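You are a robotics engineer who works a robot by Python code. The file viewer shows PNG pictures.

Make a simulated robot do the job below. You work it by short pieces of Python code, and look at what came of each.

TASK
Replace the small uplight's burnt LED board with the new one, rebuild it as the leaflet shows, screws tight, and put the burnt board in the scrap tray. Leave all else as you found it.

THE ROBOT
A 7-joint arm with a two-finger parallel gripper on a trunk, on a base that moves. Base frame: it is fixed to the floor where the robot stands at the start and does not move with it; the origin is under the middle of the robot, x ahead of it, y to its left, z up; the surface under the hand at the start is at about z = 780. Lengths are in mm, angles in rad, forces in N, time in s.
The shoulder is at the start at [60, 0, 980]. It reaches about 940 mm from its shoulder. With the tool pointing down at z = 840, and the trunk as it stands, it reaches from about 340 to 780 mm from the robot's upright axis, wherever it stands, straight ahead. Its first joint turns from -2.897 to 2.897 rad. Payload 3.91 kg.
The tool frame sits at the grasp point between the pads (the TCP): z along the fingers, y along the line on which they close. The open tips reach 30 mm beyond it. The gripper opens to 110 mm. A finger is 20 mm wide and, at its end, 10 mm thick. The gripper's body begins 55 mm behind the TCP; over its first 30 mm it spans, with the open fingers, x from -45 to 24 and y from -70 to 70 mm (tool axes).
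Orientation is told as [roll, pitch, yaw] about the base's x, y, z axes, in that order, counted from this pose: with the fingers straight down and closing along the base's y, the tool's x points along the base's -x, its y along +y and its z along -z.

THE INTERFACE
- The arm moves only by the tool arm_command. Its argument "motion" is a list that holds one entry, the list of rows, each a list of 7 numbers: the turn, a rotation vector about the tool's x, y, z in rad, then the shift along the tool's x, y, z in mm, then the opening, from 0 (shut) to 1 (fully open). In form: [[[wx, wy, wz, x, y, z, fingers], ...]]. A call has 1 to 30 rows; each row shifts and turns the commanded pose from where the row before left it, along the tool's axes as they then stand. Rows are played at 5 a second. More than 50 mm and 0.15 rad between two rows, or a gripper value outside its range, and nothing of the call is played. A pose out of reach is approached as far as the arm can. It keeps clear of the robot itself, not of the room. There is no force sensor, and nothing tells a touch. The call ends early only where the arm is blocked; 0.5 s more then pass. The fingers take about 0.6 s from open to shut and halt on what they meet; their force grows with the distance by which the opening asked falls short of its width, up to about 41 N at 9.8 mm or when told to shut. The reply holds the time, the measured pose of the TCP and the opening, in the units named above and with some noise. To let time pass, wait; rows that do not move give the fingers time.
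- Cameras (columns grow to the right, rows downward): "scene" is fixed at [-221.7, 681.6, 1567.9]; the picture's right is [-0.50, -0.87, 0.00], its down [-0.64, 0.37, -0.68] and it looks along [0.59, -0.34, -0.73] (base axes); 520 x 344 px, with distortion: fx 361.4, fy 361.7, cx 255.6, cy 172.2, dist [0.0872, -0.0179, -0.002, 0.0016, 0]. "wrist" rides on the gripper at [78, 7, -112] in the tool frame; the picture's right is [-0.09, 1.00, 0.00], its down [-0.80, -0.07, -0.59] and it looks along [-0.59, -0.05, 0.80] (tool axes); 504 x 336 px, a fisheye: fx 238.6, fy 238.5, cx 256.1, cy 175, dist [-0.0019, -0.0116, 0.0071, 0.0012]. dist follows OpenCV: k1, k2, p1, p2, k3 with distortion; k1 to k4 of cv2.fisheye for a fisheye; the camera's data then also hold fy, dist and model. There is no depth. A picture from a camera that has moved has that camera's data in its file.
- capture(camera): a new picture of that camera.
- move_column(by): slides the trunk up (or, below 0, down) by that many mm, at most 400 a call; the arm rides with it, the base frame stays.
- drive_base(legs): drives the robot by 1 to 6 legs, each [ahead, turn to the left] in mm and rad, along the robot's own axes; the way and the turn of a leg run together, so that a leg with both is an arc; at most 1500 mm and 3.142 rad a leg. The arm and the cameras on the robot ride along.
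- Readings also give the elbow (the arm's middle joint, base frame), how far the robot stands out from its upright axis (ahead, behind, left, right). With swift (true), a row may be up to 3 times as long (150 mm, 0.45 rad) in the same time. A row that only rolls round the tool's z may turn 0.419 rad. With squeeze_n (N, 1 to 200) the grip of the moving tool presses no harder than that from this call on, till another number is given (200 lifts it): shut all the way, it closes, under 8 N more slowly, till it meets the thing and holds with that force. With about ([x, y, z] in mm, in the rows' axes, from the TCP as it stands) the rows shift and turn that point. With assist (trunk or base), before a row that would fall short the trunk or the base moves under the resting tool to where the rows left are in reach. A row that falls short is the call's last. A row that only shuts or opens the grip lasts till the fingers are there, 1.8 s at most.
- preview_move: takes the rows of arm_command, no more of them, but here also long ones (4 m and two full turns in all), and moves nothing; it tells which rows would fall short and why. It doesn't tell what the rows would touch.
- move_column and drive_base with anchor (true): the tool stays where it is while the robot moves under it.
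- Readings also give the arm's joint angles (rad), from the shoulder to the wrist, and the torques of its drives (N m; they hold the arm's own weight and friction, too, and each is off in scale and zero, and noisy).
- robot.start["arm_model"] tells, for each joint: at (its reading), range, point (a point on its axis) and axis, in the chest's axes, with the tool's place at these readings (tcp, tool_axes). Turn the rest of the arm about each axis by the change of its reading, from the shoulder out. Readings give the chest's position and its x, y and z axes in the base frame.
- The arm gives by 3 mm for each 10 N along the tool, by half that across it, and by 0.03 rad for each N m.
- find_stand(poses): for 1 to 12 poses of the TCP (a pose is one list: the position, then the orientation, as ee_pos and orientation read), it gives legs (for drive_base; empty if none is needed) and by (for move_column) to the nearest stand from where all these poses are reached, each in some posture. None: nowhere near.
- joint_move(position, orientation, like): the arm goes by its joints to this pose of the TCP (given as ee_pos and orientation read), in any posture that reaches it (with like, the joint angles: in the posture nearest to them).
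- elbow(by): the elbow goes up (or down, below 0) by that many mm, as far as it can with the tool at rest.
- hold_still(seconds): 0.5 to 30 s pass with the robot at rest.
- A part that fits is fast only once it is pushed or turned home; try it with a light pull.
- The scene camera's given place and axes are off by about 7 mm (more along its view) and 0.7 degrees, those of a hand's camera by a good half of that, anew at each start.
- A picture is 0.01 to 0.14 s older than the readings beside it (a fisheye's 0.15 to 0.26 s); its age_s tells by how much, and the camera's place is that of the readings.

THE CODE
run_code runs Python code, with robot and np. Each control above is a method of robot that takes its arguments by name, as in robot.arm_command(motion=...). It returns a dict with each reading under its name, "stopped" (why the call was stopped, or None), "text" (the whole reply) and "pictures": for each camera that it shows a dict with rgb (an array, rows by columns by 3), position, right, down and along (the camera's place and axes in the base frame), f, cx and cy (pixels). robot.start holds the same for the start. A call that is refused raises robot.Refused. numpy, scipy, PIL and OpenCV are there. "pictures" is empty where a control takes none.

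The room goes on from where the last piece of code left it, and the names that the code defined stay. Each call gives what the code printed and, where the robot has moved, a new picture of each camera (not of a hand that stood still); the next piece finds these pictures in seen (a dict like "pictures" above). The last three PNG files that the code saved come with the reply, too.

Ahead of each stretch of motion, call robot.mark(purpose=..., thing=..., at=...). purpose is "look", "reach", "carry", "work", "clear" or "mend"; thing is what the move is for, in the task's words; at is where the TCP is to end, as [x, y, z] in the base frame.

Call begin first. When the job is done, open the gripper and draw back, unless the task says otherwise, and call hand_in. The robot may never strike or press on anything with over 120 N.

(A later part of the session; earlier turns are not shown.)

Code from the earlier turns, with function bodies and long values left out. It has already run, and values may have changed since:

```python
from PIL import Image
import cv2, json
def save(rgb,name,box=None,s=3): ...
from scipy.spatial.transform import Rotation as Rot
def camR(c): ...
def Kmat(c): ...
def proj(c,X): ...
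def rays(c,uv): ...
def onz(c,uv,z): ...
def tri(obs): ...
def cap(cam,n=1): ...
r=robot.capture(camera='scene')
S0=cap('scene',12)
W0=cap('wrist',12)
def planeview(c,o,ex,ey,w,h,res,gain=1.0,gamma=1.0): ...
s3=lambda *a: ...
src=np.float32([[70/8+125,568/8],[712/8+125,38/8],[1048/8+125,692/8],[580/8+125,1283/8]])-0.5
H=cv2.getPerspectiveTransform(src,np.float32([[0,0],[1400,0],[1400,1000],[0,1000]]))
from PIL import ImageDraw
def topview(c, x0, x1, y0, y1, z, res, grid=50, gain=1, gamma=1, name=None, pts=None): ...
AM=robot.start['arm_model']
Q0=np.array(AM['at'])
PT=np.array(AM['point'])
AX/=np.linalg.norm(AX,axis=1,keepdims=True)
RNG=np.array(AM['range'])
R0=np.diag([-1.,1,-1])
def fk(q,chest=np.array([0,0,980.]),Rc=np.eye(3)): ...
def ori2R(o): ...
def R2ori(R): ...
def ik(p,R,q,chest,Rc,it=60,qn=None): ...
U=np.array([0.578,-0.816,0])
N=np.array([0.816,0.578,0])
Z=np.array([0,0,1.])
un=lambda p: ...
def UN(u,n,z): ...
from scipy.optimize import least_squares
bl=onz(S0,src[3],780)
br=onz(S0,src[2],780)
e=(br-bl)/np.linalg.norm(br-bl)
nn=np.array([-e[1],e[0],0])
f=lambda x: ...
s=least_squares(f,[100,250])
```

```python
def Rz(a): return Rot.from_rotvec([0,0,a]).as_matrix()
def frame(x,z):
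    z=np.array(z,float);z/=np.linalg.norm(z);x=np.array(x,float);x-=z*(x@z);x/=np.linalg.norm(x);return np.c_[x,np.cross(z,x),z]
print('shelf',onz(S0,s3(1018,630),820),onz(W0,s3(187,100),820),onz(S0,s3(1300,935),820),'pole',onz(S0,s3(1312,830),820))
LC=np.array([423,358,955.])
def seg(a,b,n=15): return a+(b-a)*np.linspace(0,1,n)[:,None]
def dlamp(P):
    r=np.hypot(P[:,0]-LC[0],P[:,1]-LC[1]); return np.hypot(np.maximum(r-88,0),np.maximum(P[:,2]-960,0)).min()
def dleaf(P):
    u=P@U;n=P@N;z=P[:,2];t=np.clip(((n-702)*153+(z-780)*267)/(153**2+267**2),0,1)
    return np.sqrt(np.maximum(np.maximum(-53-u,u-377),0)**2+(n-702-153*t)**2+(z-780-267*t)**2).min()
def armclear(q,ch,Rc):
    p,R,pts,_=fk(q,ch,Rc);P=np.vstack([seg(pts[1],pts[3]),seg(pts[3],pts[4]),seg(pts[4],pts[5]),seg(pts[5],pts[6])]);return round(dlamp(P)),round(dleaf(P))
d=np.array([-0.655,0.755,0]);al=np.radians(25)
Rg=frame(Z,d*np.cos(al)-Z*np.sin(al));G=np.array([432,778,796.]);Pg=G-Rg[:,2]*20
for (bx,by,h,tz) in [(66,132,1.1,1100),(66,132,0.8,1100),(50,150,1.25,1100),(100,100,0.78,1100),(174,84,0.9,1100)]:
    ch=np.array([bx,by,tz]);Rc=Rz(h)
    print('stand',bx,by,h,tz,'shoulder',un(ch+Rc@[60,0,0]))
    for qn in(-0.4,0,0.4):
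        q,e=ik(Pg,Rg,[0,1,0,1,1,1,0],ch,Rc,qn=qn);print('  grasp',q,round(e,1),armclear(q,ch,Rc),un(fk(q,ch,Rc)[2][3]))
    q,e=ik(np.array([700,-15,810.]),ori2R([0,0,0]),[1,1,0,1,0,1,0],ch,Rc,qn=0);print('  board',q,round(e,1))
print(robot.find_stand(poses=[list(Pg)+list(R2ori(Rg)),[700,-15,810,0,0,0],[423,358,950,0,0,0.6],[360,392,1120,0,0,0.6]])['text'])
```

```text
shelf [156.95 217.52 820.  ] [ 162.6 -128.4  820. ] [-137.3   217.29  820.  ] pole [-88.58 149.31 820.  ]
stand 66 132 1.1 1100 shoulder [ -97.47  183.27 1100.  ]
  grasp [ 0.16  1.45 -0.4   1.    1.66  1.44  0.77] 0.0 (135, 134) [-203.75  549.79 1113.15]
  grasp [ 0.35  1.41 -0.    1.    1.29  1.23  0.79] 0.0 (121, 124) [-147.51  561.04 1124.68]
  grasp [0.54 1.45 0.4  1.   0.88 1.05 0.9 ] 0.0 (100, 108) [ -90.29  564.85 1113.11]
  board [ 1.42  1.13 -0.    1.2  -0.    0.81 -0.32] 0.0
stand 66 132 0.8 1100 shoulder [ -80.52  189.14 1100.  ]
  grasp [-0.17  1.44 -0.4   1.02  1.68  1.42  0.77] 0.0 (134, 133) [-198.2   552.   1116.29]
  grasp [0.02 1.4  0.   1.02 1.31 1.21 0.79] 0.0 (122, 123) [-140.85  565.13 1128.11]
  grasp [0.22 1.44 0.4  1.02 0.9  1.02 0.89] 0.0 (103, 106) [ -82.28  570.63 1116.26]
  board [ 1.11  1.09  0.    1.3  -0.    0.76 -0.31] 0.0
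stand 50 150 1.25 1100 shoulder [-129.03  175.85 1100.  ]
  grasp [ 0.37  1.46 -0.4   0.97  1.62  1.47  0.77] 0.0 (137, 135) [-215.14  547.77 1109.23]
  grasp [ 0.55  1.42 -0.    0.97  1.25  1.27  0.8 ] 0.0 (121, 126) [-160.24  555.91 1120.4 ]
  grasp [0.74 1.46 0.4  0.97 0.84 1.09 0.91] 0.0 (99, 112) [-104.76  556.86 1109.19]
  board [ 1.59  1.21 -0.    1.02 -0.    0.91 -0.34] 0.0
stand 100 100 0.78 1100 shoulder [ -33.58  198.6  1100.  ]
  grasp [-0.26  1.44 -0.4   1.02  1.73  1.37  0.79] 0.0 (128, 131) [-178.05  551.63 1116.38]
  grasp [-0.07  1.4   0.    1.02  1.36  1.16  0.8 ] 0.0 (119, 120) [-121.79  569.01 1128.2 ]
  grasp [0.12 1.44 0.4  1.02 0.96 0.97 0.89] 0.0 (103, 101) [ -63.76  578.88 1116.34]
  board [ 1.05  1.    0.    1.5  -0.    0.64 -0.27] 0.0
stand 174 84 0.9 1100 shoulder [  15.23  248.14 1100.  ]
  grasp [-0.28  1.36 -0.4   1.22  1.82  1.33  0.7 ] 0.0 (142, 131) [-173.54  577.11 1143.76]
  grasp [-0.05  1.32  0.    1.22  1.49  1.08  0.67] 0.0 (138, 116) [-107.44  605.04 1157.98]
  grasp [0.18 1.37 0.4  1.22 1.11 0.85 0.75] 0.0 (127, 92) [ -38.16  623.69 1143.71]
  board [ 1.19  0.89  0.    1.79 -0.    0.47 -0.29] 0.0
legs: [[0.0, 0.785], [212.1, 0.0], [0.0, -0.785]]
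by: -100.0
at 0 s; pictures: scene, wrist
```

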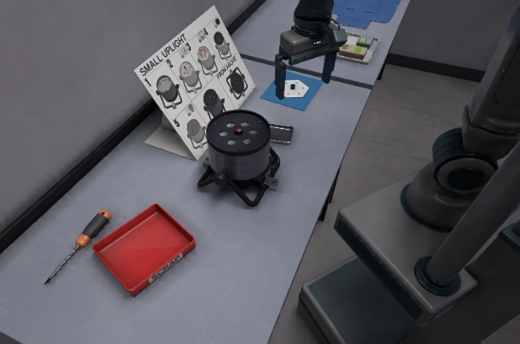

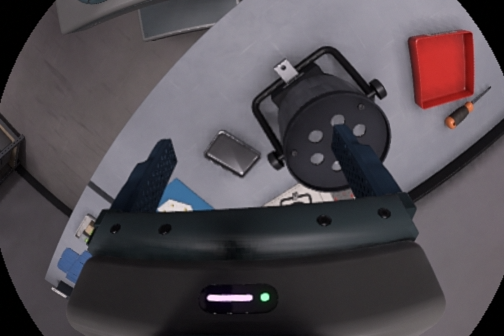

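```python
robot.mark(purpose='reach',thing='screwdriver',at=[445,763,805])
r=robot.move_column(by=100,anchor=True);print(r['text'])
r=robot.drive_base(legs=[[0,0.85],[140,0]],anchor=True);print(r['text'])
LAST=r
```

```text
clock: 2.0
ee_pos: [325.6, 250.3, 1122.2]
orientation: [0.0, -0.001, -0.002]
opening: 110.2
joint angles: [-0.794, 0.007, -0.037, 2.061, 0.0, 1.075, 0.756]
joint torques: [-0.02, -8.58, -0.27, -7.36, 0.04, 0.01, 0.01]
elbow: [90.2, 28.0, 1460.8]
trunk travel left (down, up): [-525.0, 85.0]
robot x, y, heading: [-1.0, 3.0, 0.001]
stands out: [383.0, 250.0, 322.0, 258.0]
chest position: [-0.1, 1.5, 1079.8]
chest axes: [[1.0, 0.0, 0.0], [0.0, 1.0, -0.0001], [0.0, 0.0001, 1.0]]
clock: 12.6
ee_pos: [327.2, 249.4, 1122.6]
orientation: [0.0, -0.002, -0.002]
opening: 110.2
joint angles: [-0.209, -0.452, -0.429, 2.419, -0.202, 1.145, 0.761]
joint torques: [0.03, 1.3, 1.37, -7.53, 0.03, 0.0, -0.01]
elbow: [78.0, 24.5, 1435.2]
trunk travel left (down, up): [-525.0, 85.0]
robot x, y, heading: [88.2, 105.9, 0.854]
stands out: [323.0, 259.0, 268.0, 258.0]
chest position: [90.8, 105.8, 1080.7]
chest axes: [[0.653, 0.7574, 0.0002], [-0.7574, 0.653, 0.0], [-0.0001, -0.0001, 1.0]]
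at 13 s; pictures: scene, wrist
```

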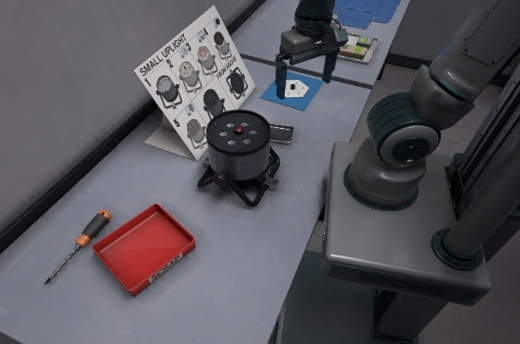

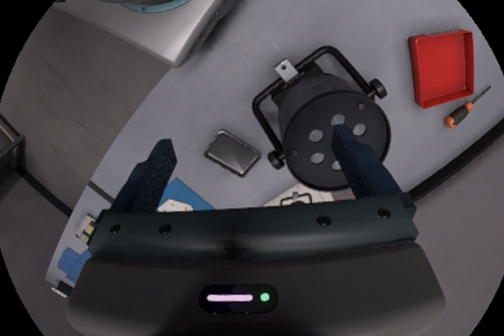

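```python
from scipy.spatial.transform import Slerp
from scipy.interpolate import PchipInterpolator
class St: pass
ST=St(); ST.p=np.array(LAST['ee_pos']); ST.R=ori2R(LAST['orientation']); ST.g=1.0; ST.r=LAST; ST.log=[]
def rows_for(poses,p0=None,R0_=None):
    p=ST.p if p0 is None else p0;R=ST.R if R0_ is None else R0_;rows=[]
    for (pn,Rn,g) in poses:
        rows.append([float(x) for x in np.r_[Rot.from_matrix(R.T@Rn).as_rotvec(),R.T@(pn-p),np.clip(g,0,1)]]);p,R=pn,Rn
    return rows
def brief(r):
    pm=np.array(r['ee_pos']);Rm=ori2R(r['orientation'])
    print('t',r['clock'],'pos',pm,'err',pm-ST.p,'rot err(mrad)',np.round(1000*Rot.from_matrix(Rm@ST.R.T).as_rotvec(),0),'open',r['opening'],'\n   q',np.array(r['joint angles']),'tau',np.array(r['joint torques']),'chest z',r['chest position'][2],'STOP '+str(r['stopped']) if r['stopped'] else '')
def play(poses,quiet=False,**kw):
    for i in range(0,len(poses),30):
        ch=poses[i:i+30]
        r=robot.arm_command(motion=[rows_for(ch)],**kw)
        ST.p,ST.R,ST.g=np.array(ch[-1][0],float),np.array(ch[-1][1]),ch[-1][2];ST.r=r
        ST.log.append((ST.p.copy(),ST.R.copy(),{k:v for k,v in r.items() if k!='pictures'}))
        if r['stopped']:
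            print(r['text']);brief(r);raise RuntimeError('stopped: '+str(r['stopped']))
    if not quiet: brief(r)
    return r
def path(wps,v=42,w=0.135,ease=True,start=None,nmin=1):
    # wps: list of (p,R,g); smooth path through them
    s0=start or (ST.p,ST.R,ST.g)
    W=[s0]
    for (p,R,g) in wps: W.append((np.array(W[-1][0] if p is None else p,float),W[-1][1] if R is None else R,W[-1][2] if g is None else g))
    L=[max(np.linalg.norm(b[0]-a[0])/v,Rot.from_matrix(a[1].T@b[1]).magnitude()/w,1e-3) for a,b in zip(W,W[1:])]
    s=np.r_[0,np.cumsum(L)]
    P=PchipInterpolator(s,np.array([x[0] for x in W]));SL=Slerp(s,Rot.from_matrix([x[1] for x in W]))
    ss=np.linspace(0,s[-1],400);PP=P(ss);RR=SL(ss)
    dl=np.maximum(np.linalg.norm(np.diff(PP,axis=0),axis=1)/v,(RR[:-1].inv()*RR[1:]).magnitude()/w)+1e-9
    cl=np.r_[0,np.cumsum(dl)];T=cl[-1]
    n=max(nmin,int(np.ceil(T+(1.0 if ease and T>1.5 else 0)-1e-6)))
    wts=np.ones(n)
    if ease and n>=3: wts[0]=0.55;wts[-1]=0.45
    t=np.interp(np.cumsum(wts)/wts.sum()*T,cl,ss);t[-1]=s[-1]
    return [(P(x),SL(x).as_matrix(),float(np.interp(x,s,[k[2] for k in W]))) for x in t]
def go(wps,v=42,w=0.135,quiet=False,nmin=1,**kw): return play(path(wps,v,w,nmin=nmin),quiet=quiet,**kw)
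def down(yaw): return ori2R([0,0,np.radians(yaw)])
VIEWS={}
def look(name,n=8):
    c=cap('wrist',n);c['cmd']=(ST.p.copy(),ST.R.copy());c['r']={k:v for k,v in ST.r.items() if k!='pictures'};VIEWS[name]=c;return c
def gam(c,g=0.65): return np.clip(255*(np.asarray(c['rgb'],float)/255)**g,0,255)
W0b=look('start2')
robot.mark(purpose='reach',thing='screwdriver',at=[445,763,805])
go([([420,360,1015],down(-28),1.0)])
W1=look('cover1')
save(gam(W1),'a.png',(100,0,420,220),5)
```

```text
t 14.1 pos [ 417.7  361.9 1013.6] err [-2.3  1.9 -1.4] rot err(mrad) [-2.  5.  5.] open 110.2 
   q [-0.2   0.16 -0.46  2.25  0.11  0.75  1.01] tau [ 0.86 -9.17 -0.67 -6.08  0.12  0.05 -0.01] chest z 1080.7
at 14 s; pictures: scene, wrist, a.png
```

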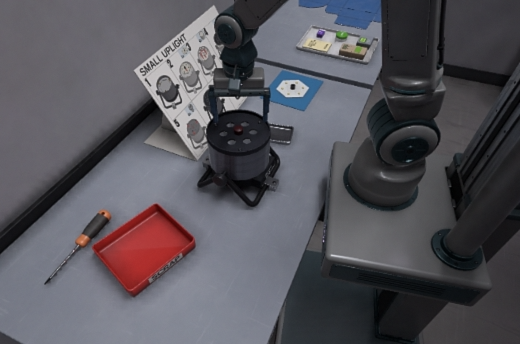

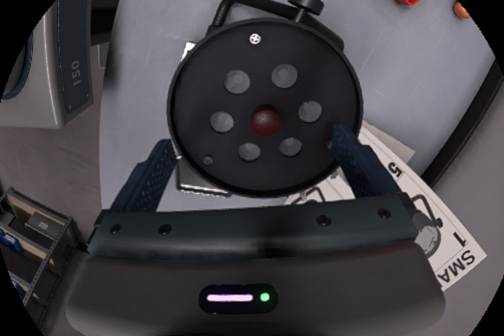

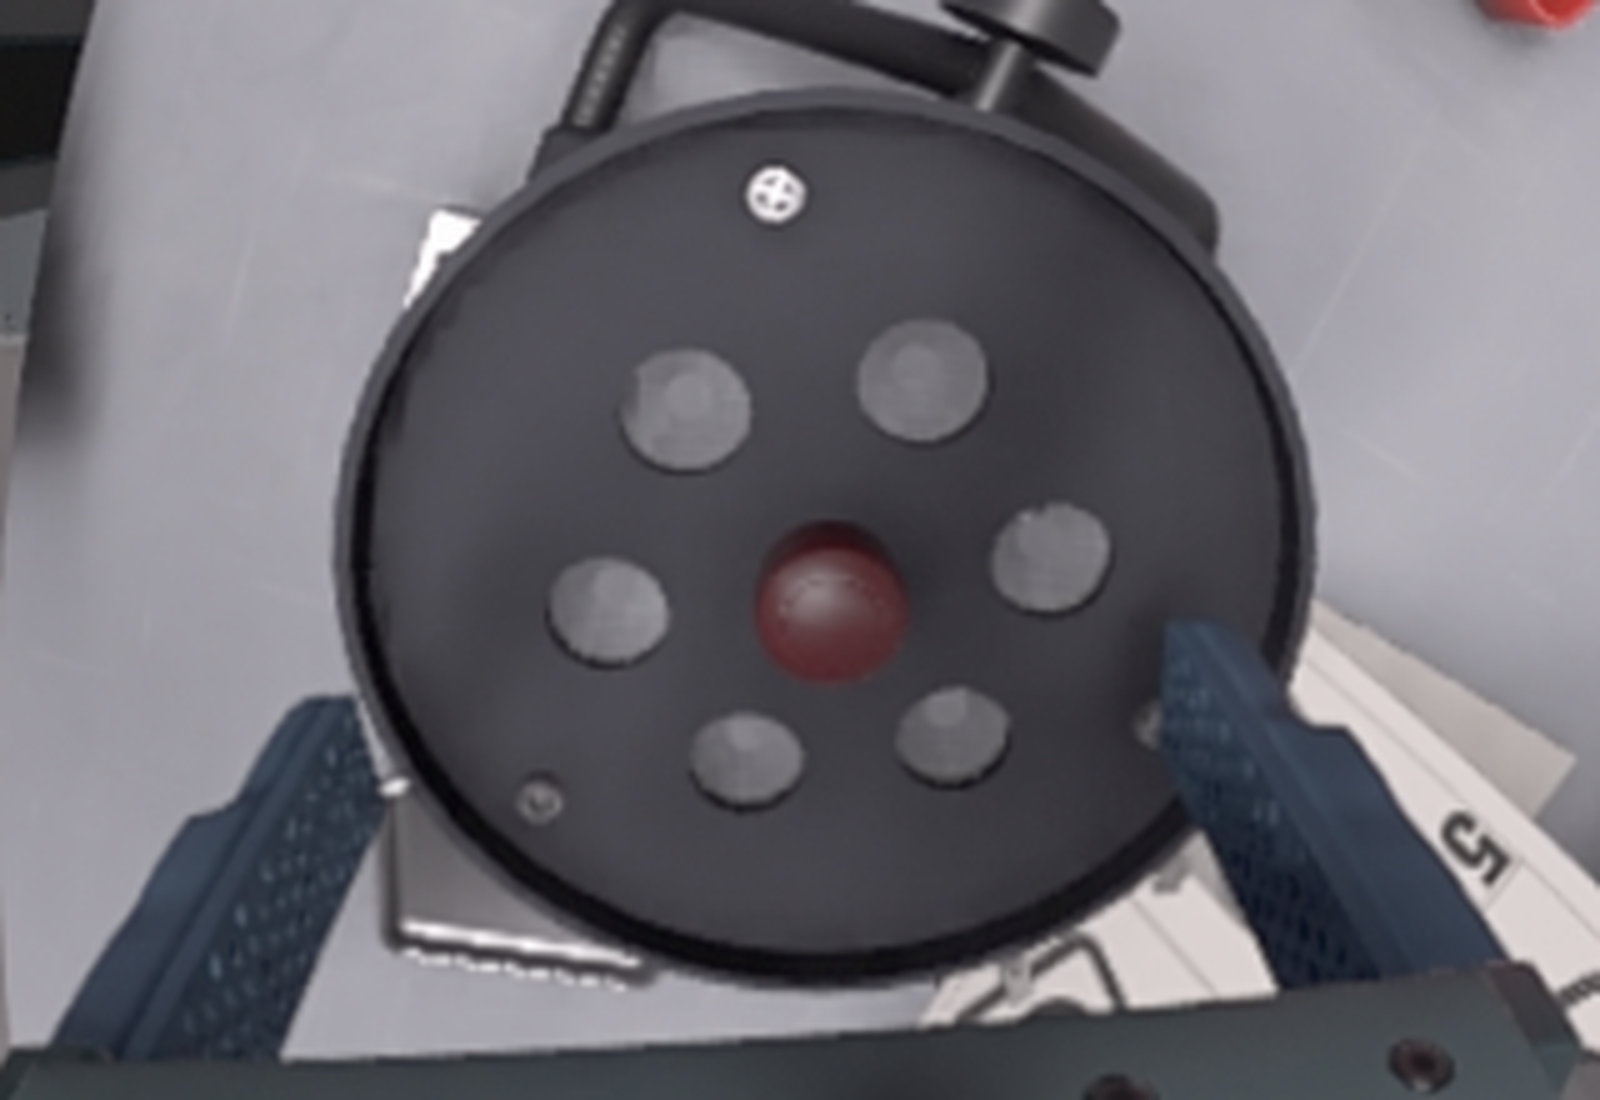

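```python
L=[robot.capture(camera='wrist')['pictures']['wrist'] for _ in range(4)]
for c in L: print(c['position'],np.round(c['along'],4).tolist(),c['age_s'])
def cam_in_tool(c,r):
    R=ori2R(r['orientation']);return R.T@(c['position']-np.array(r['ee_pos'])),camR(c)@R
for nm,c in VIEWS.items():
    a,b=cam_in_tool(c,c['r']);print(nm,a,np.round(b,4).tolist())
a,b=cam_in_tool(robot.start['pictures']['wrist'],robot.start);print(a,np.round(b,4).tolist())
S1=cap('scene',10)
topview(W1,320,520,255,465,945,0.2,10,gamma=0.6,name='a.png')
topview(W0b,320,520,255,465,945,0.2,10,gamma=0.6,name='b.png')
save(gam(S1,0.8),'c.png',(190,0,340,160),7)
```

```text
[ 352.1  402.7 1125. ] [0.4961, -0.3233, -0.8059] 0.259
[ 352.1  402.7 1125. ] [0.4961, -0.3233, -0.8059] 0.259
[ 352.1  402.7 1125. ] [0.4961, -0.3233, -0.8059] 0.259
[ 352.1  402.7 1125. ] [0.4961, -0.3233, -0.8059] 0.259
start2 [  79.79    6.24 -111.06] [[-0.0863, 0.9963, -0.0009], [-0.8019, -0.07, -0.5933], [-0.5912, -0.0505, 0.805]]
cover1 [  77.38    5.14 -111.19] [[-0.088, 0.9961, -0.0003], [-0.8011, -0.0711, -0.5942], [-0.592, -0.0521, 0.8043]]
[  78.8     7.64 -111.78] [[-0.0849, 0.9964, 0.0002], [-0.8016, -0.0681, -0.5939], [-0.5918, -0.0507, 0.8045]]
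at 14 s; pictures: a.png, b.png, c.png
```

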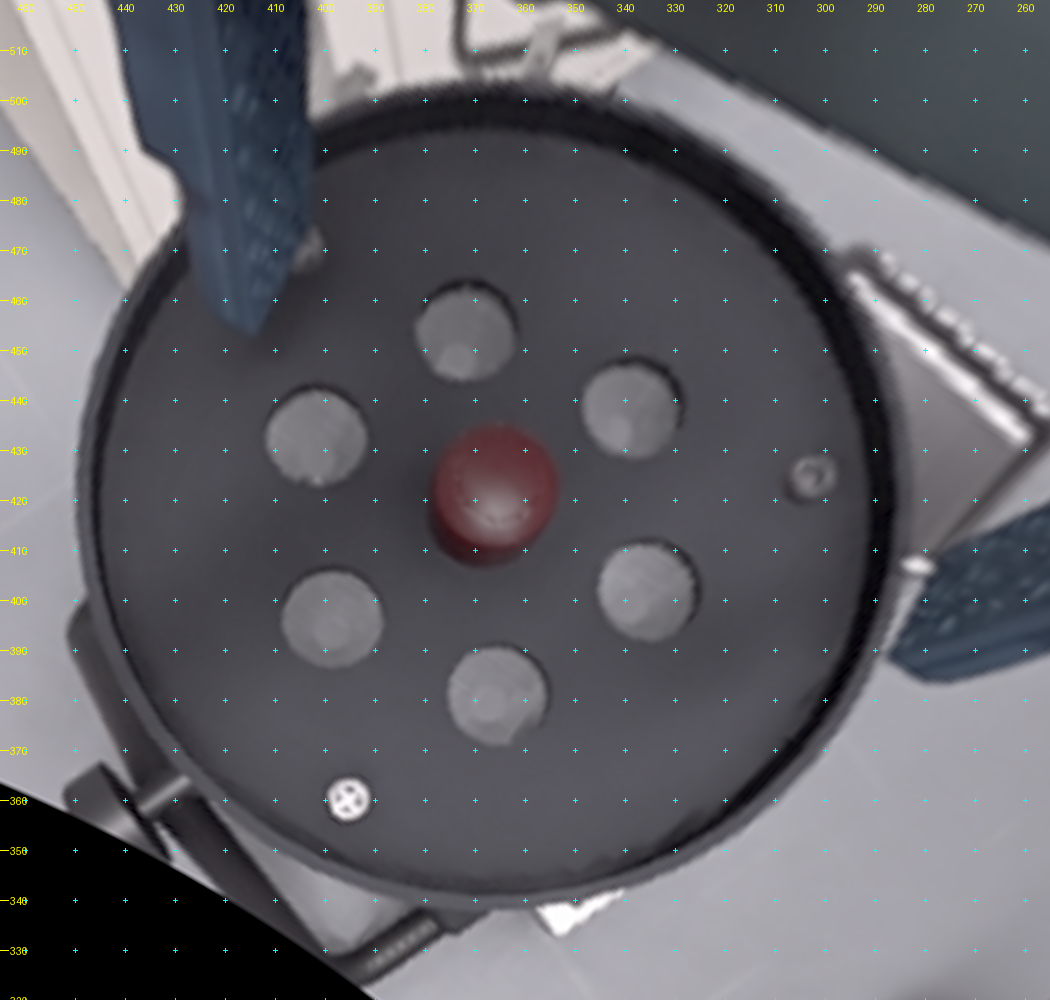

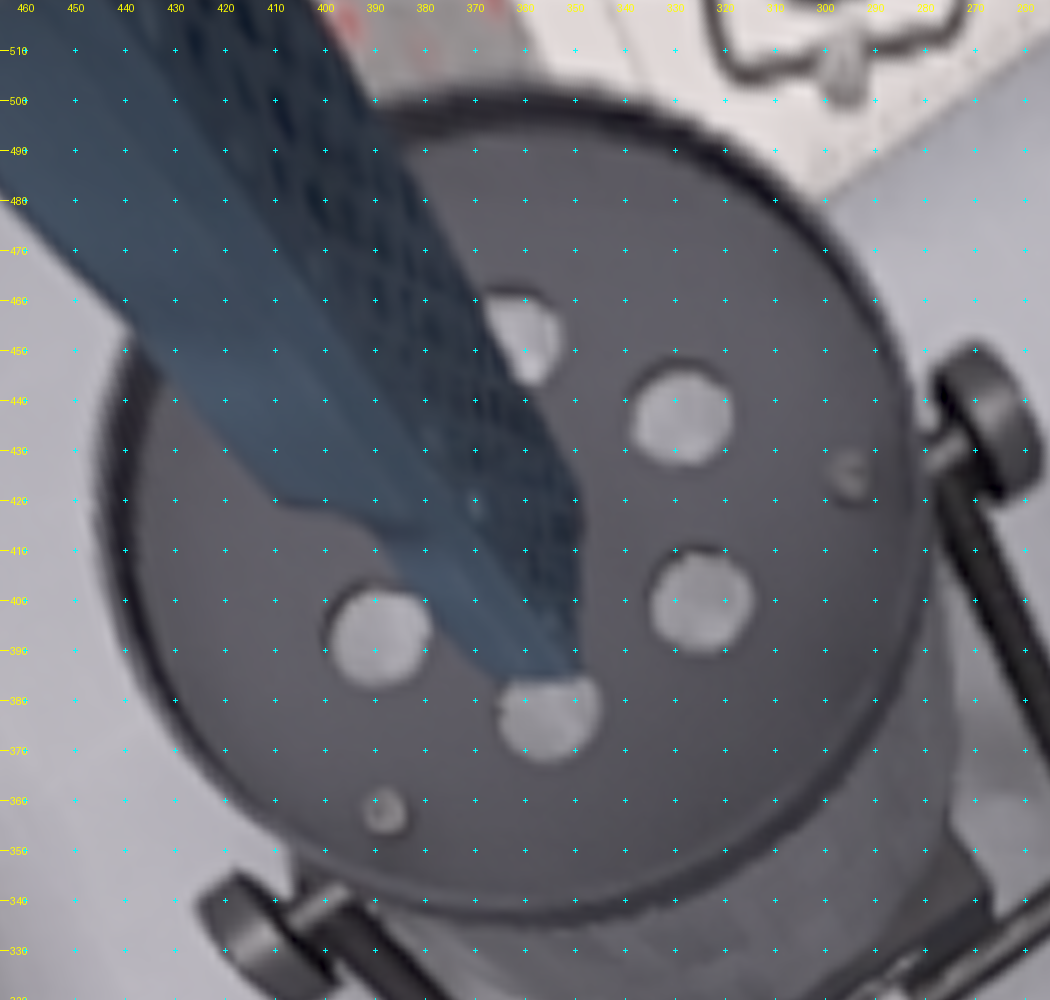

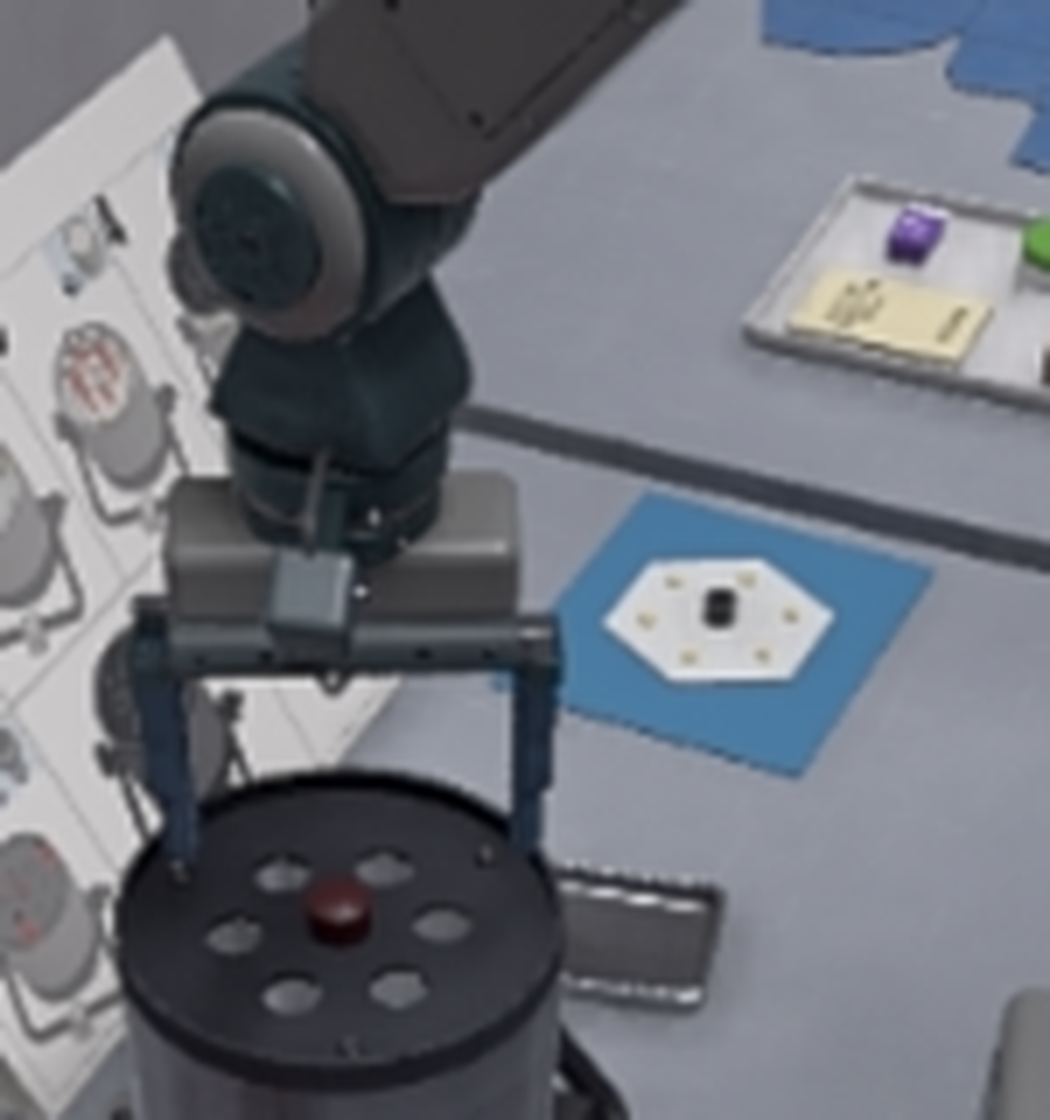

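```python
def chest():
    r=ST.r;return np.array(r['chest position']),np.array(r['chest axes']).T
def simcheck(poses,verbose=True):
    ch,Rc=chest();q=np.array(ST.r['joint angles']);out=[];mn=[1e9,1e9];qs=[]
    for p,R,g in poses:
        q,e=ik(p,R,q,ch,Rc,it=8);a=armclear(q,ch,Rc);mn=np.minimum(mn,a);qs.append(q)
        if e>1: print('ik fail',p,e)
    qs=np.array(qs)
    if verbose: print('rows',len(poses),'arm clearance lamp/leaf',mn,'q end',q,'qmin',qs.min(0),'qmax',qs.max(0))
    return qs
def slant(d,al):
    d=np.array(d,float);d/=np.linalg.norm(d);al=np.radians(al);return frame(Z+d*1e-3,d*np.cos(al)-Z*np.sin(al))
print(np.abs(L[0]['rgb'].astype(float)-L[1]['rgb']).mean(), W0['position'])
ps=path([(UN(-170,620,1030),slant([-0.75,0.66,0],72),0.9),(UN(-340,765,935),slant(d,45),0.7)])
simcheck(ps)
print(robot.preview_move(motion=[rows_for(ps)])['text'])
play(ps)
W2=look('sd1');save(gam(W2,0.8),'a.png',(60,0,460,230),4)
```

```text
1.1205632716049383 [ 247.   257.8 1234. ]
rows 11 arm clearance lamp/leaf [195. 165.] q end [-0.06  0.9  -0.09  1.42  1.06  1.02  1.04] qmin [-0.2   0.18 -0.44  1.42  0.17  0.79  1.02] qmax [-0.06  0.9  -0.09  2.21  1.06  1.02  1.1 ]
every row is in reach
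t 17.3 pos [425.9 721.3 932.7] err [-1.82  1.69 -2.3 ] rot err(mrad) [0. 5. 2.] open 76.9 
   q [-0.06  0.9  -0.08  1.41  1.06  1.02  1.04] tau [  0.02 -23.11   0.17  -7.06   0.65   0.5    0.01] chest z 1080.3
at 17 s; pictures: scene, wrist, a.png
```

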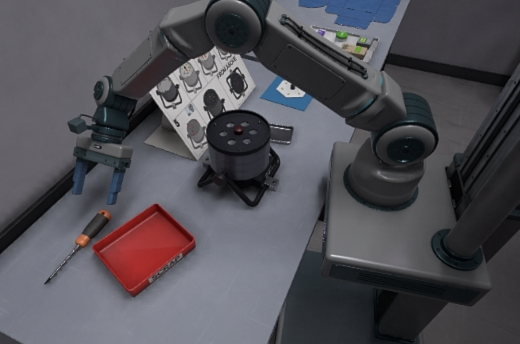

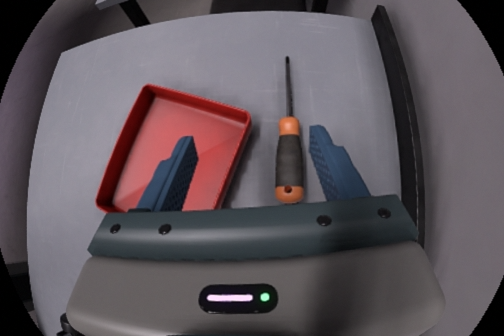

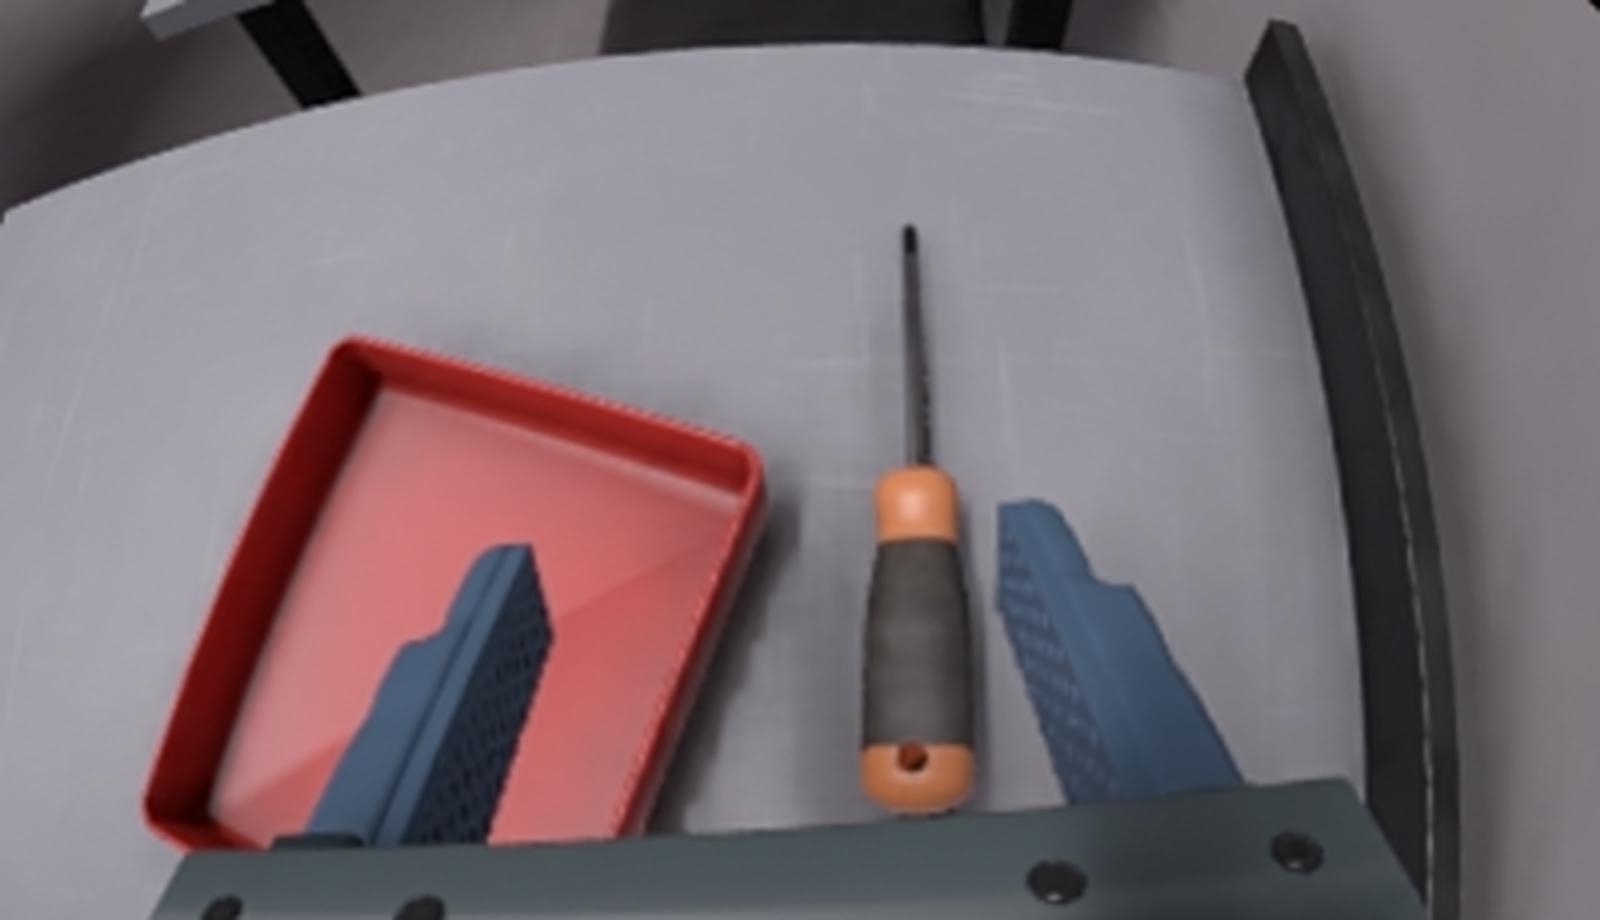

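```python
Rct=np.array([[-0.0866,0.9962,-0.0003],[-0.8015,-0.0697,-0.5940],[-0.5918,-0.0512,0.8045]]);u_,_,v_=np.linalg.svd(Rct);Rct=u_@v_
pct=np.array([78.3,6.8,-111.7])
a,b=cam_in_tool(W2,W2['r']);print(a,np.round(b,4).tolist())
def toolcam(dx=np.zeros(6)):
    c=dict(W0);R=Rot.from_rotvec(dx[3:]).as_matrix()@Rct;c['position']=pct+dx[:3];c['right'],c['down'],c['along']=R;return c
def crop(c,box,s,g=0.8,pts=None,grid=10,name=None,lo=None,hi=None):
    a=gam(c,g)
    if lo is not None: a=np.clip((a-lo)/(hi-lo)*255,0,255)
    x0,y0,x1,y1=box
    M=np.float32([[1/s,0,x0],[0,1/s,y0]])
    im=cv2.warpAffine(a.astype(np.float32),M,(int((x1-x0)*s),int((y1-y0)*s)),flags=cv2.INTER_CUBIC|cv2.WARP_INVERSE_MAP)
    im=Image.fromarray(np.clip(im,0,255).astype(np.uint8));d=ImageDraw.Draw(im)
    if grid:
        for x in range(int(np.ceil(x0/grid)*grid),int(x1),grid): d.line([((x-x0)*s,0),((x-x0)*s,6)],fill=(255,255,0));d.text(((x-x0)*s+2,6),str(x),fill=(255,255,0))
        for y in range(int(np.ceil(y0/grid)*grid),int(y1),grid): d.line([(0,(y-y0)*s),(6,(y-y0)*s)],fill=(255,255,0));d.text((8,(y-y0)*s-4),str(y),fill=(255,255,0))
    if pts is not None:
        for p in np.atleast_2d(pts):
            u,v=(p[0]-x0)*s,(p[1]-y0)*s;d.line([(u-3,v),(u+3,v)],fill=(0,255,0));d.line([(u,v-3),(u,v+3)],fill=(0,255,0))
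    if name: im.save(name)
    return im
def hcat(ims,name):
    W=sum(i.width for i in ims);H=max(i.height for i in ims);o=Image.new('RGB',(W,H));x=0
    for i in ims:o.paste(i,(x,0));x+=i.width
    o.save(name);return o
def fpts(op): return np.array([[x,s*op/2,z] for s in(-1,1) for x in(10,-10) for z in(30,0,-20)])
hcat([crop(W2,(150,120,210,210),12,pts=proj(toolcam(),fpts(76.9))),crop(W2,(300,115,360,205),12,pts=proj(toolcam(),fpts(76.9)))],'a.png')
hcat([crop(W0b,(130,120,190,210),12,pts=proj(toolcam(),fpts(110.2))),crop(W0b,(320,115,380,205),12,g=0.55,pts=proj(toolcam(),fpts(110.2)))],'b.png')
print(proj(toolcam(),fpts(76.9)))
topview(W2,300,520,680,940,795,0.25,20,gamma=0.8,name='c.png')
```

```text
[  78.49    5.87 -111.87] [[-0.0866, 0.9962, 0.0012], [-0.801, -0.0689, -0.5947], [-0.5924, -0.0524, 0.8039]]
[[198.14 136.18]
 [187.62 160.24]
 [178.72 181.77]
 [203.97 160.76]
 [195.6  187.23]
 [188.83 209.92]
 [312.61 127.23]
 [323.36 150.17]
 [332.64 171.04]
 [311.62 152.87]
 [320.92 178.66]
 [328.54 201.06]]
at 17 s; pictures: a.png, b.png, c.png
```

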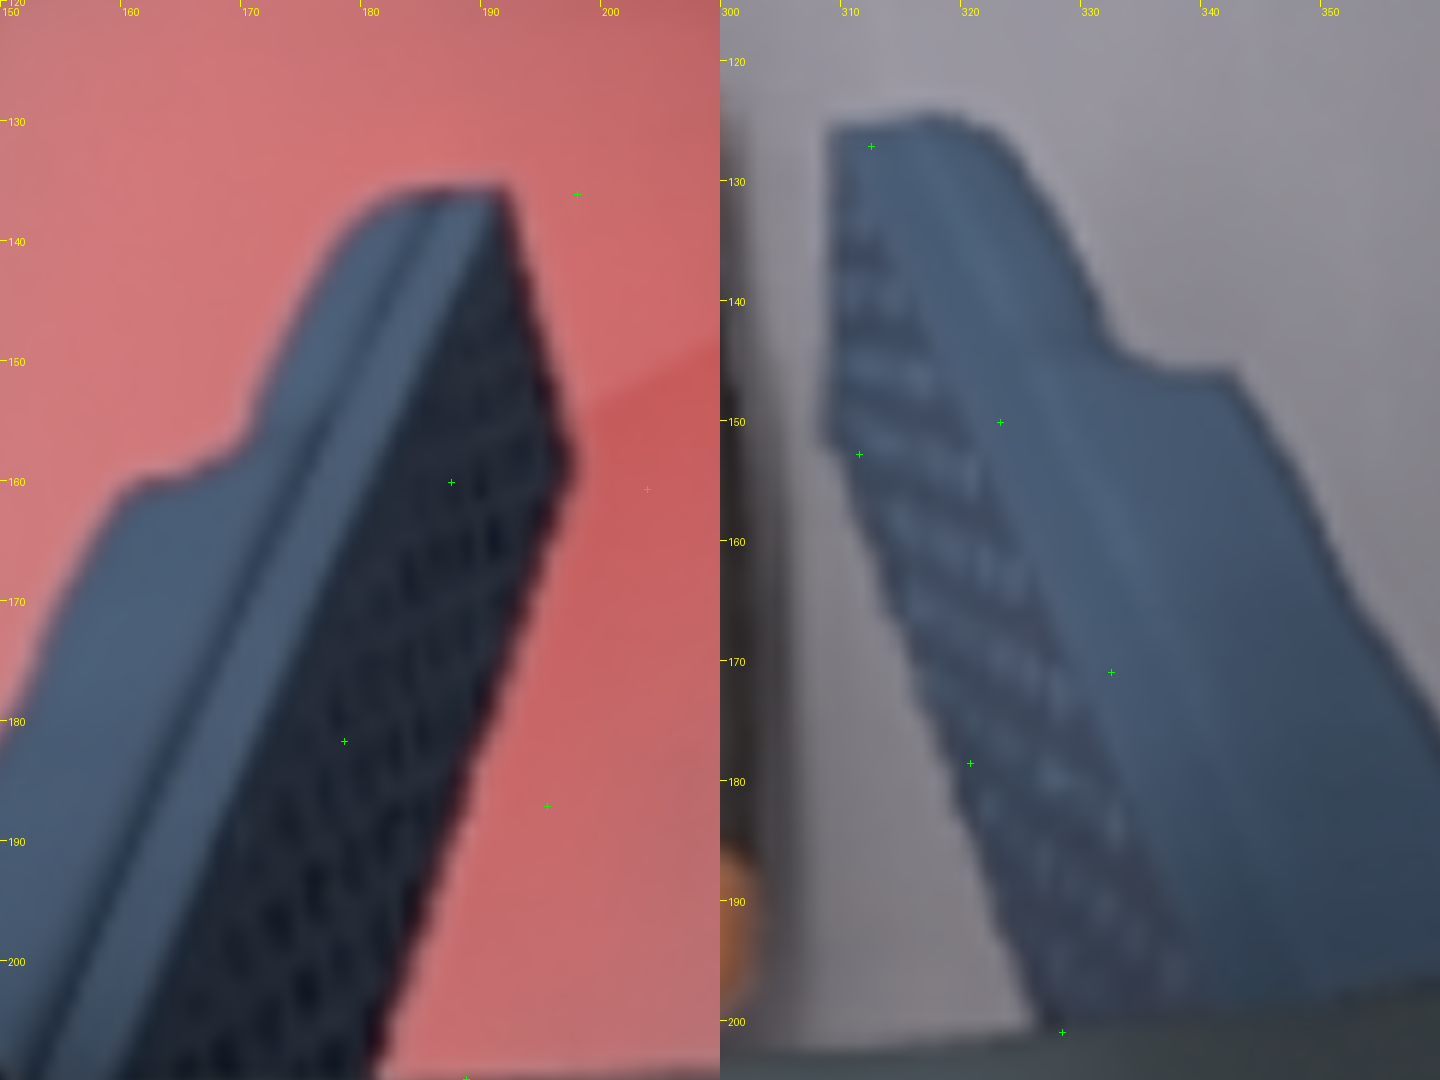

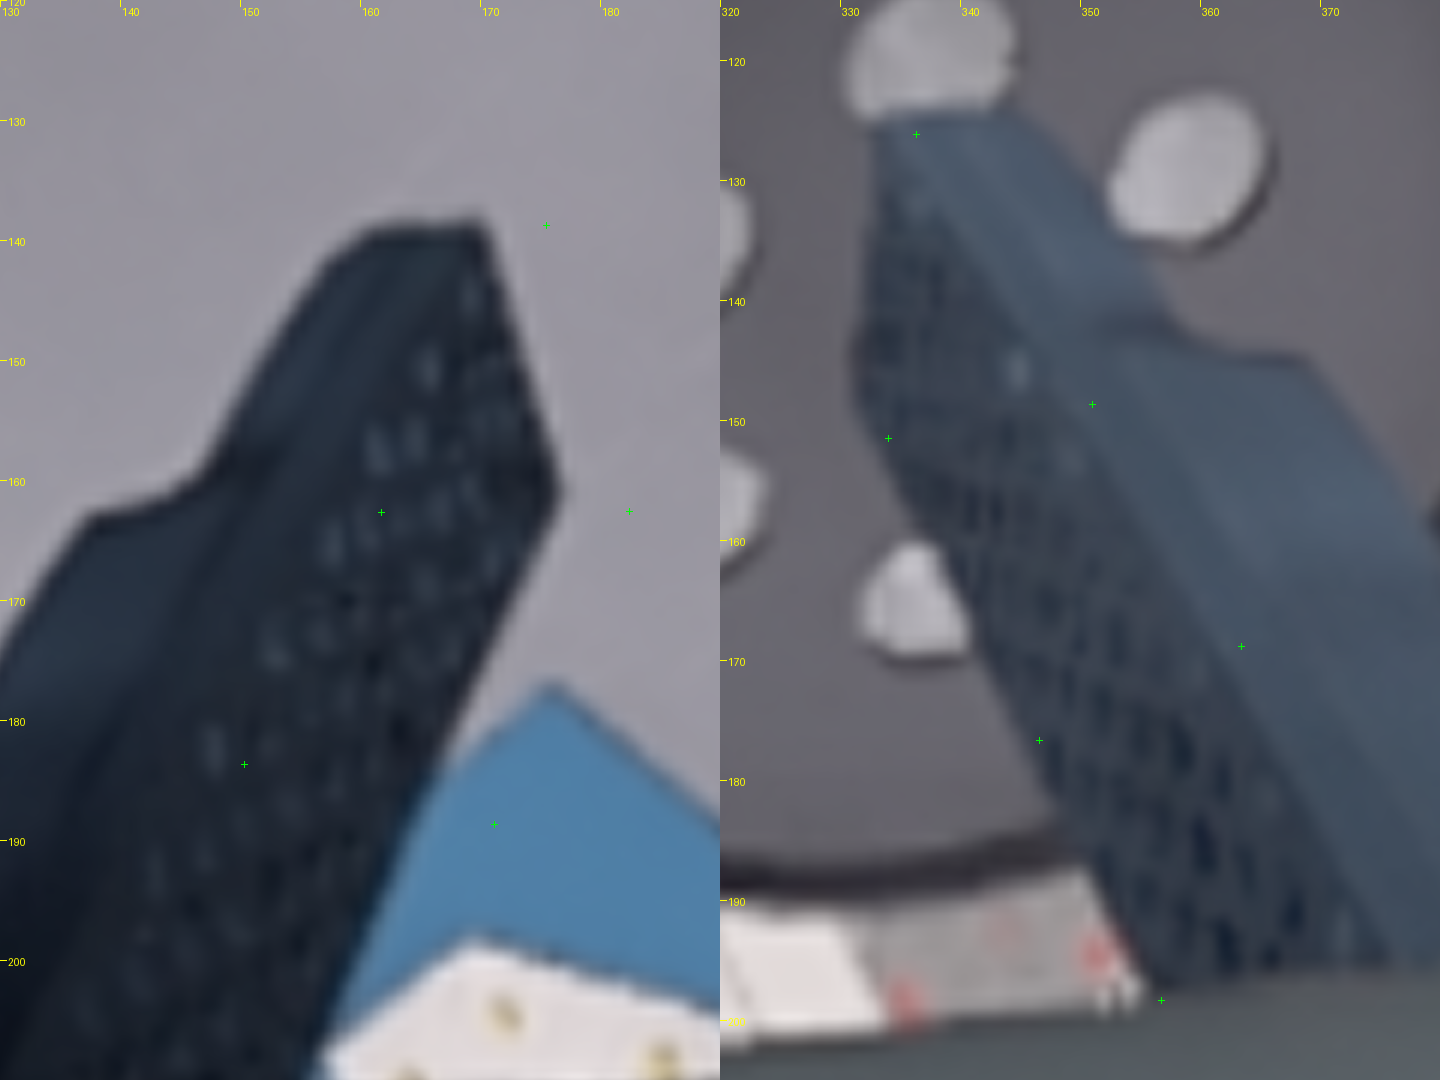

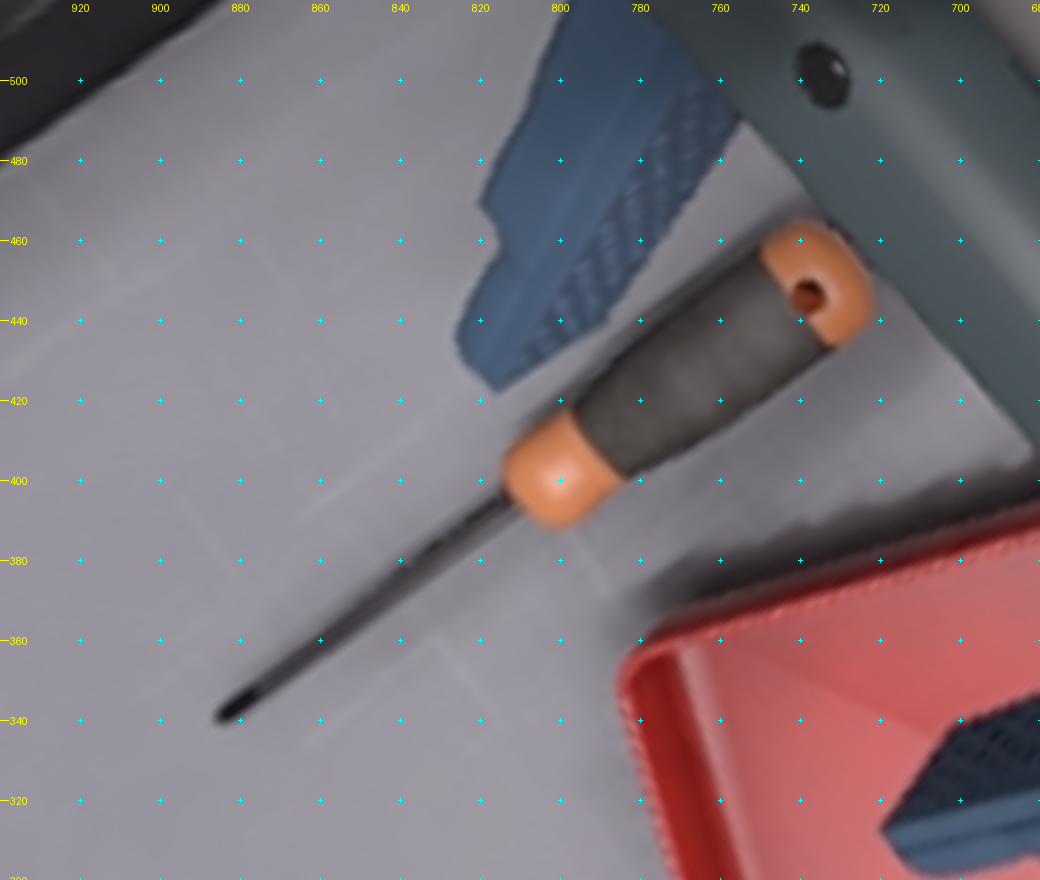

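```python
W0['r']={k:v for k,v in robot.start.items() if k!='pictures'};VIEWS['start']=W0
def tv2px(c,uv,x1,y1,z,res): return proj(c,[x1-uv[1]*res,y1-uv[0]*res,z])[0]
def zp(uv,box,s): return (np.array(uv,float)+0.5)/s-0.5+np.array(box[:2])
def toolpose(c):
    R=camR(c).T@Rct;u_,_,v_=np.linalg.svd(R);R=u_@v_;return c['position']-R@pct,R
OBS=[]  # (view, point, uv, sigma)
for k,uv in dict(A=(466,330),B=(633,407),C=(649,591),D=(499,694),E=(333,617),F=(317,434),s1=(348,800),s2=(812,476)).items(): OBS.append(('cover1',k,tv2px(W1,uv,520,465,945,0.2),0.4))
for k,uv in dict(B=(683,410),C=(703,598),D=(549,712),E=(377,634),s1=(385,810),s2=(850,475)).items(): OBS.append(('start2',k,tv2px(W0b,uv,520,465,945,0.2),0.4))
for k,uv in dict(A=(283,874),B=(383,868),C=(441,925),D=(398,988),E=(291,995),F=(234,935),s1=(348,1046),s2=(486,855),mat1=(800,778)).items(): OBS.append(('scene',k,zp(uv,(190,0),7),0.5))
OBS+=[('start2','mat1',np.array([175.9,176.8]),0.5),('sd1','sdtip',np.array([286.9,56.1]),0.6),('sd1','sdhole',np.array([287.6,188.9]),0.5),('scene','sdhole',np.array([102.7,212.9]),0.5),('scene','sdtip',np.array([43.9,284.0]),0.6),('start','sdtip',np.array([490.2,86.6]),0.6),('start','sdhole',np.array([453.6,123.2]),0.6)]
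FOBS=[(76.9,-1,10,(192.5,135.4)),(76.9,-1,-10,(198.0,159.0)),(76.9,1,10,(309.0,125.5)),(76.9,1,-10,(308.5,151.0)),(110.2,-1,10,(170.6,138.0)),(110.2,-1,-10,(176.9,161.1)),(110.2,1,10,(332.7,125.0)),(110.2,1,-10,(330.8,148.5))]
FEDGE=[(76.9,-1,(181.5,209)),(76.9,1,(326.2,200)),(110.2,-1,(158.5,200)),(110.2,1,(354.6,195))]
CAL=dict(hx=np.zeros(6),sx=np.zeros(6),pts={},dv={})
def wcam(p,R,hx=None,base=None):
    t=toolcam(CAL['hx'] if hx is None else hx);c=dict(W0 if base is None else base);c['position']=p+R@t['position'];M=camR(t)@R.T;c['right'],c['down'],c['along']=M;return c
def scam(sx=None,base=None):
    sx=CAL['sx'] if sx is None else sx;c=dict(S0 if base is None else base);c['position']=S0['position']+sx[:3];c['right'],c['down'],c['along']=Rot.from_rotvec(sx[3:]).as_matrix()@camR(S0);return c
def vpose(c):
    p,R=toolpose(c);r=c['r'];p2=np.array(r['ee_pos']);R2=ori2R(r['orientation'])
    return (p+p2)/2,Rot.from_matrix([R,R2]).mean().as_matrix()
def vcam(name,hx=None,dv=None):
    c=VIEWS[name];p,R=vpose(c)
    if dv is None: dv=CAL['dv'].get(name,np.zeros(6))
    return wcam(p+dv[:3],Rot.from_rotvec(dv[3:]).as_matrix()@R,hx,c)
def BA(extra=None,verbose=True):
    pn=sorted({o[1] for o in OBS});vn=sorted({o[0] for o in OBS}-{'scene'})
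    for k in pn:
        if k not in CAL['pts']:
            ob=[(scam() if o[0]=='scene' else vcam(o[0]),o[2]) for o in OBS if o[1]==k]
            CAL['pts'][k]=tri(ob)[0] if len(ob)>1 else onz(ob[0][0],ob[0][1],900)
    VP={v:vpose(VIEWS[v]) for v in vn}
    x0=np.r_[CAL['hx'],CAL['sx'],0,10,np.ravel([CAL['dv'].get(v,np.zeros(6)) for v in vn]),np.ravel([CAL['pts'][k] for k in pn])]
    def un_(x): return x[:6],x[6:12],x[12:14],dict(zip(vn,x[14:14+6*len(vn)].reshape(-1,6))),dict(zip(pn,x[14+6*len(vn):].reshape(-1,3)))
    byv={v:[o for o in OBS if o[0]==v] for v in vn+['scene']}
    def f(x,parts=False):
        hx,sx,fp,dv,pts=un_(x);res=[]
        for v,ob in byv.items():
            if not ob: continue
            c=scam(sx) if v=='scene' else wcam(VP[v][0]+dv[v][:3],Rot.from_rotvec(dv[v][3:]).as_matrix()@VP[v][1],hx)
            e=(proj(c,[pts[o[1]] for o in ob])-np.array([o[2] for o in ob]))
            if parts: print(v,{o[1]:np.round(ee,1).tolist() for o,ee in zip(ob,e)})
            res.append((e/np.array([o[3] for o in ob])[:,None]).ravel())
        t=toolcam(hx)
        e=proj(t,[[np.sign(x_)*fp[1],s*(op/2+fp[0]),30] for op,s,x_,uv in FOBS])-np.array([o[3] for o in FOBS]);res.append(e.ravel()/0.5)
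        if parts: print('fingers',e.ravel())
        for op,s,uv in FEDGE:
            ry=rays(t,uv)[0];nrm=np.cross(ry,[0,0,1.]);nrm/=np.linalg.norm(nrm);res.append([(np.array([-fp[1],s*(op/2+fp[0]),0])-t['position'])@nrm/0.4])
        res+= [hx/np.r_[[3]*3,[0.006]*3],sx/np.r_[[7]*3,[0.012]*3],[fp[0]/0.4,(fp[1]-10)/0.6]]
        for v in vn: res.append(dv[v]/np.r_[[0.6]*3,[0.002]*3])
        if extra: res.append(extra(pts))
        return np.concatenate([np.ravel(a) for a in res])
    s=least_squares(f,x0,x_scale='jac',loss='soft_l1',f_scale=2)
    hx,sx,fp,dv,pts=un_(s.x);CAL.update(hx=hx,sx=sx,dv=dv);CAL['pts'].update(pts)
    if verbose:
        sd=np.sqrt(np.diag(np.linalg.pinv(s.jac.T@s.jac)));f(s.x,True)
        print('cost',s.cost,'hx',hx[:3],hx[3:]*1000,'sd',sd[:3],sd[3:6]*1000,'sx',sx[:3],sx[3:]*1000,'fp',fp)
        for v in vn: print(v,dv[v][:3],dv[v][3:]*1000)
        for k in pn: print(k,pts[k],un_(sd)[4][k])
def ex1(p):
    z=np.array([p[k][2] for k in 'ABCDEF']);return np.r_[(z-z.mean())/0.1,(p['s1'][2]-p['s2'][2])/0.1,(p['mat1'][2]-781)/3]
BA(ex1)
```

```text
cover1 {'A': [-0.1, -0.0], 'B': [0.1, 0.1], 'C': [0.0, 0.3], 'D': [-0.1, -0.1], 'E': [-0.1, -0.3], 'F': [-0.1, -0.0], 's1': [-0.1, 0.1], 's2': [0.1, 0.1]}
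sd1 {'sdtip': [0.1, 0.0], 'sdhole': [0.1, -0.3]}
start {'sdtip': [0.1, -0.2], 'sdhole': [-0.4, 0.4]}
start2 {'B': [-0.1, -0.3], 'C': [0.2, -0.4], 'D': [0.0, 0.4], 'E': [-0.3, 0.4], 's1': [0.2, 0.1], 's2': [-0.0, -0.3], 'mat1': [0.2, 0.1]}
scene {'A': [-0.4, -0.0], 'B': [0.1, 0.1], 'C': [0.3, -0.0], 'D': [-0.2, 0.2], 'E': [-0.4, -0.0], 'F': [-0.4, -0.0], 's1': [-0.0, 0.2], 's2': [0.1, -0.2], 'mat1': [0.3, -0.0], 'sdhole': [0.4, -0.1], 'sdtip': [0.1, -0.1]}
fingers [ 0.14 -0.06  0.38 -0.12 -0.04  0.28 -0.28 -0.57 -0.59  0.07 -0.15 -0.2   0.45 -0.28  0.31  0.55]
cost 17.99603015134555 hx [-3.05  1.66  1.04] [-5.38 -7.41 -2.52] sd [0.79 0.47 1.  ] [4.13 2.74 2.01] sx [ 10.06   8.05 -16.81] [-0.99 -8.15  8.  ] fp [0.19 9.4 ]
cover1 [-0.11 -0.75  0.2 ] [-0.86  0.07  1.  ]
sd1 [-0.08  0.41  0.05] [ 0.58  0.09 -0.07]
start [ 0.08 -0.07 -0.01] [-0.31 -0.24 -0.38]
start2 [ 0.05  0.27 -0.14] [ 0.97  0.17 -0.28]
A [464.22 371.95 931.69] [1.19 0.79 1.8 ]
B [447.98 336.39 931.7 ] [1.07 0.77 1.79]
C [408.81 332.67 931.69] [0.9  0.76 1.79]
D [386.36 364.62 931.69] [0.83 0.72 1.79]
E [402.69 400.25 931.69] [0.88 0.78 1.8 ]
F [442.   403.7  931.69] [1.06 0.82 1.8 ]
mat1 [568.66  38.13 780.59] [3.31 2.58 2.91]
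s1 [363.54 396.89 936.59] [0.79 0.77 1.76]
s2 [431.32 300.94 936.59] [1.01 0.84 1.76]
sdhole [448.9  740.03 804.84] [0.91 1.13 3.04]
sdtip [339.27 897.97 780.53] [1.55 2.2  2.83]
at 17 s; pictures: none, as the robot has not moved
```

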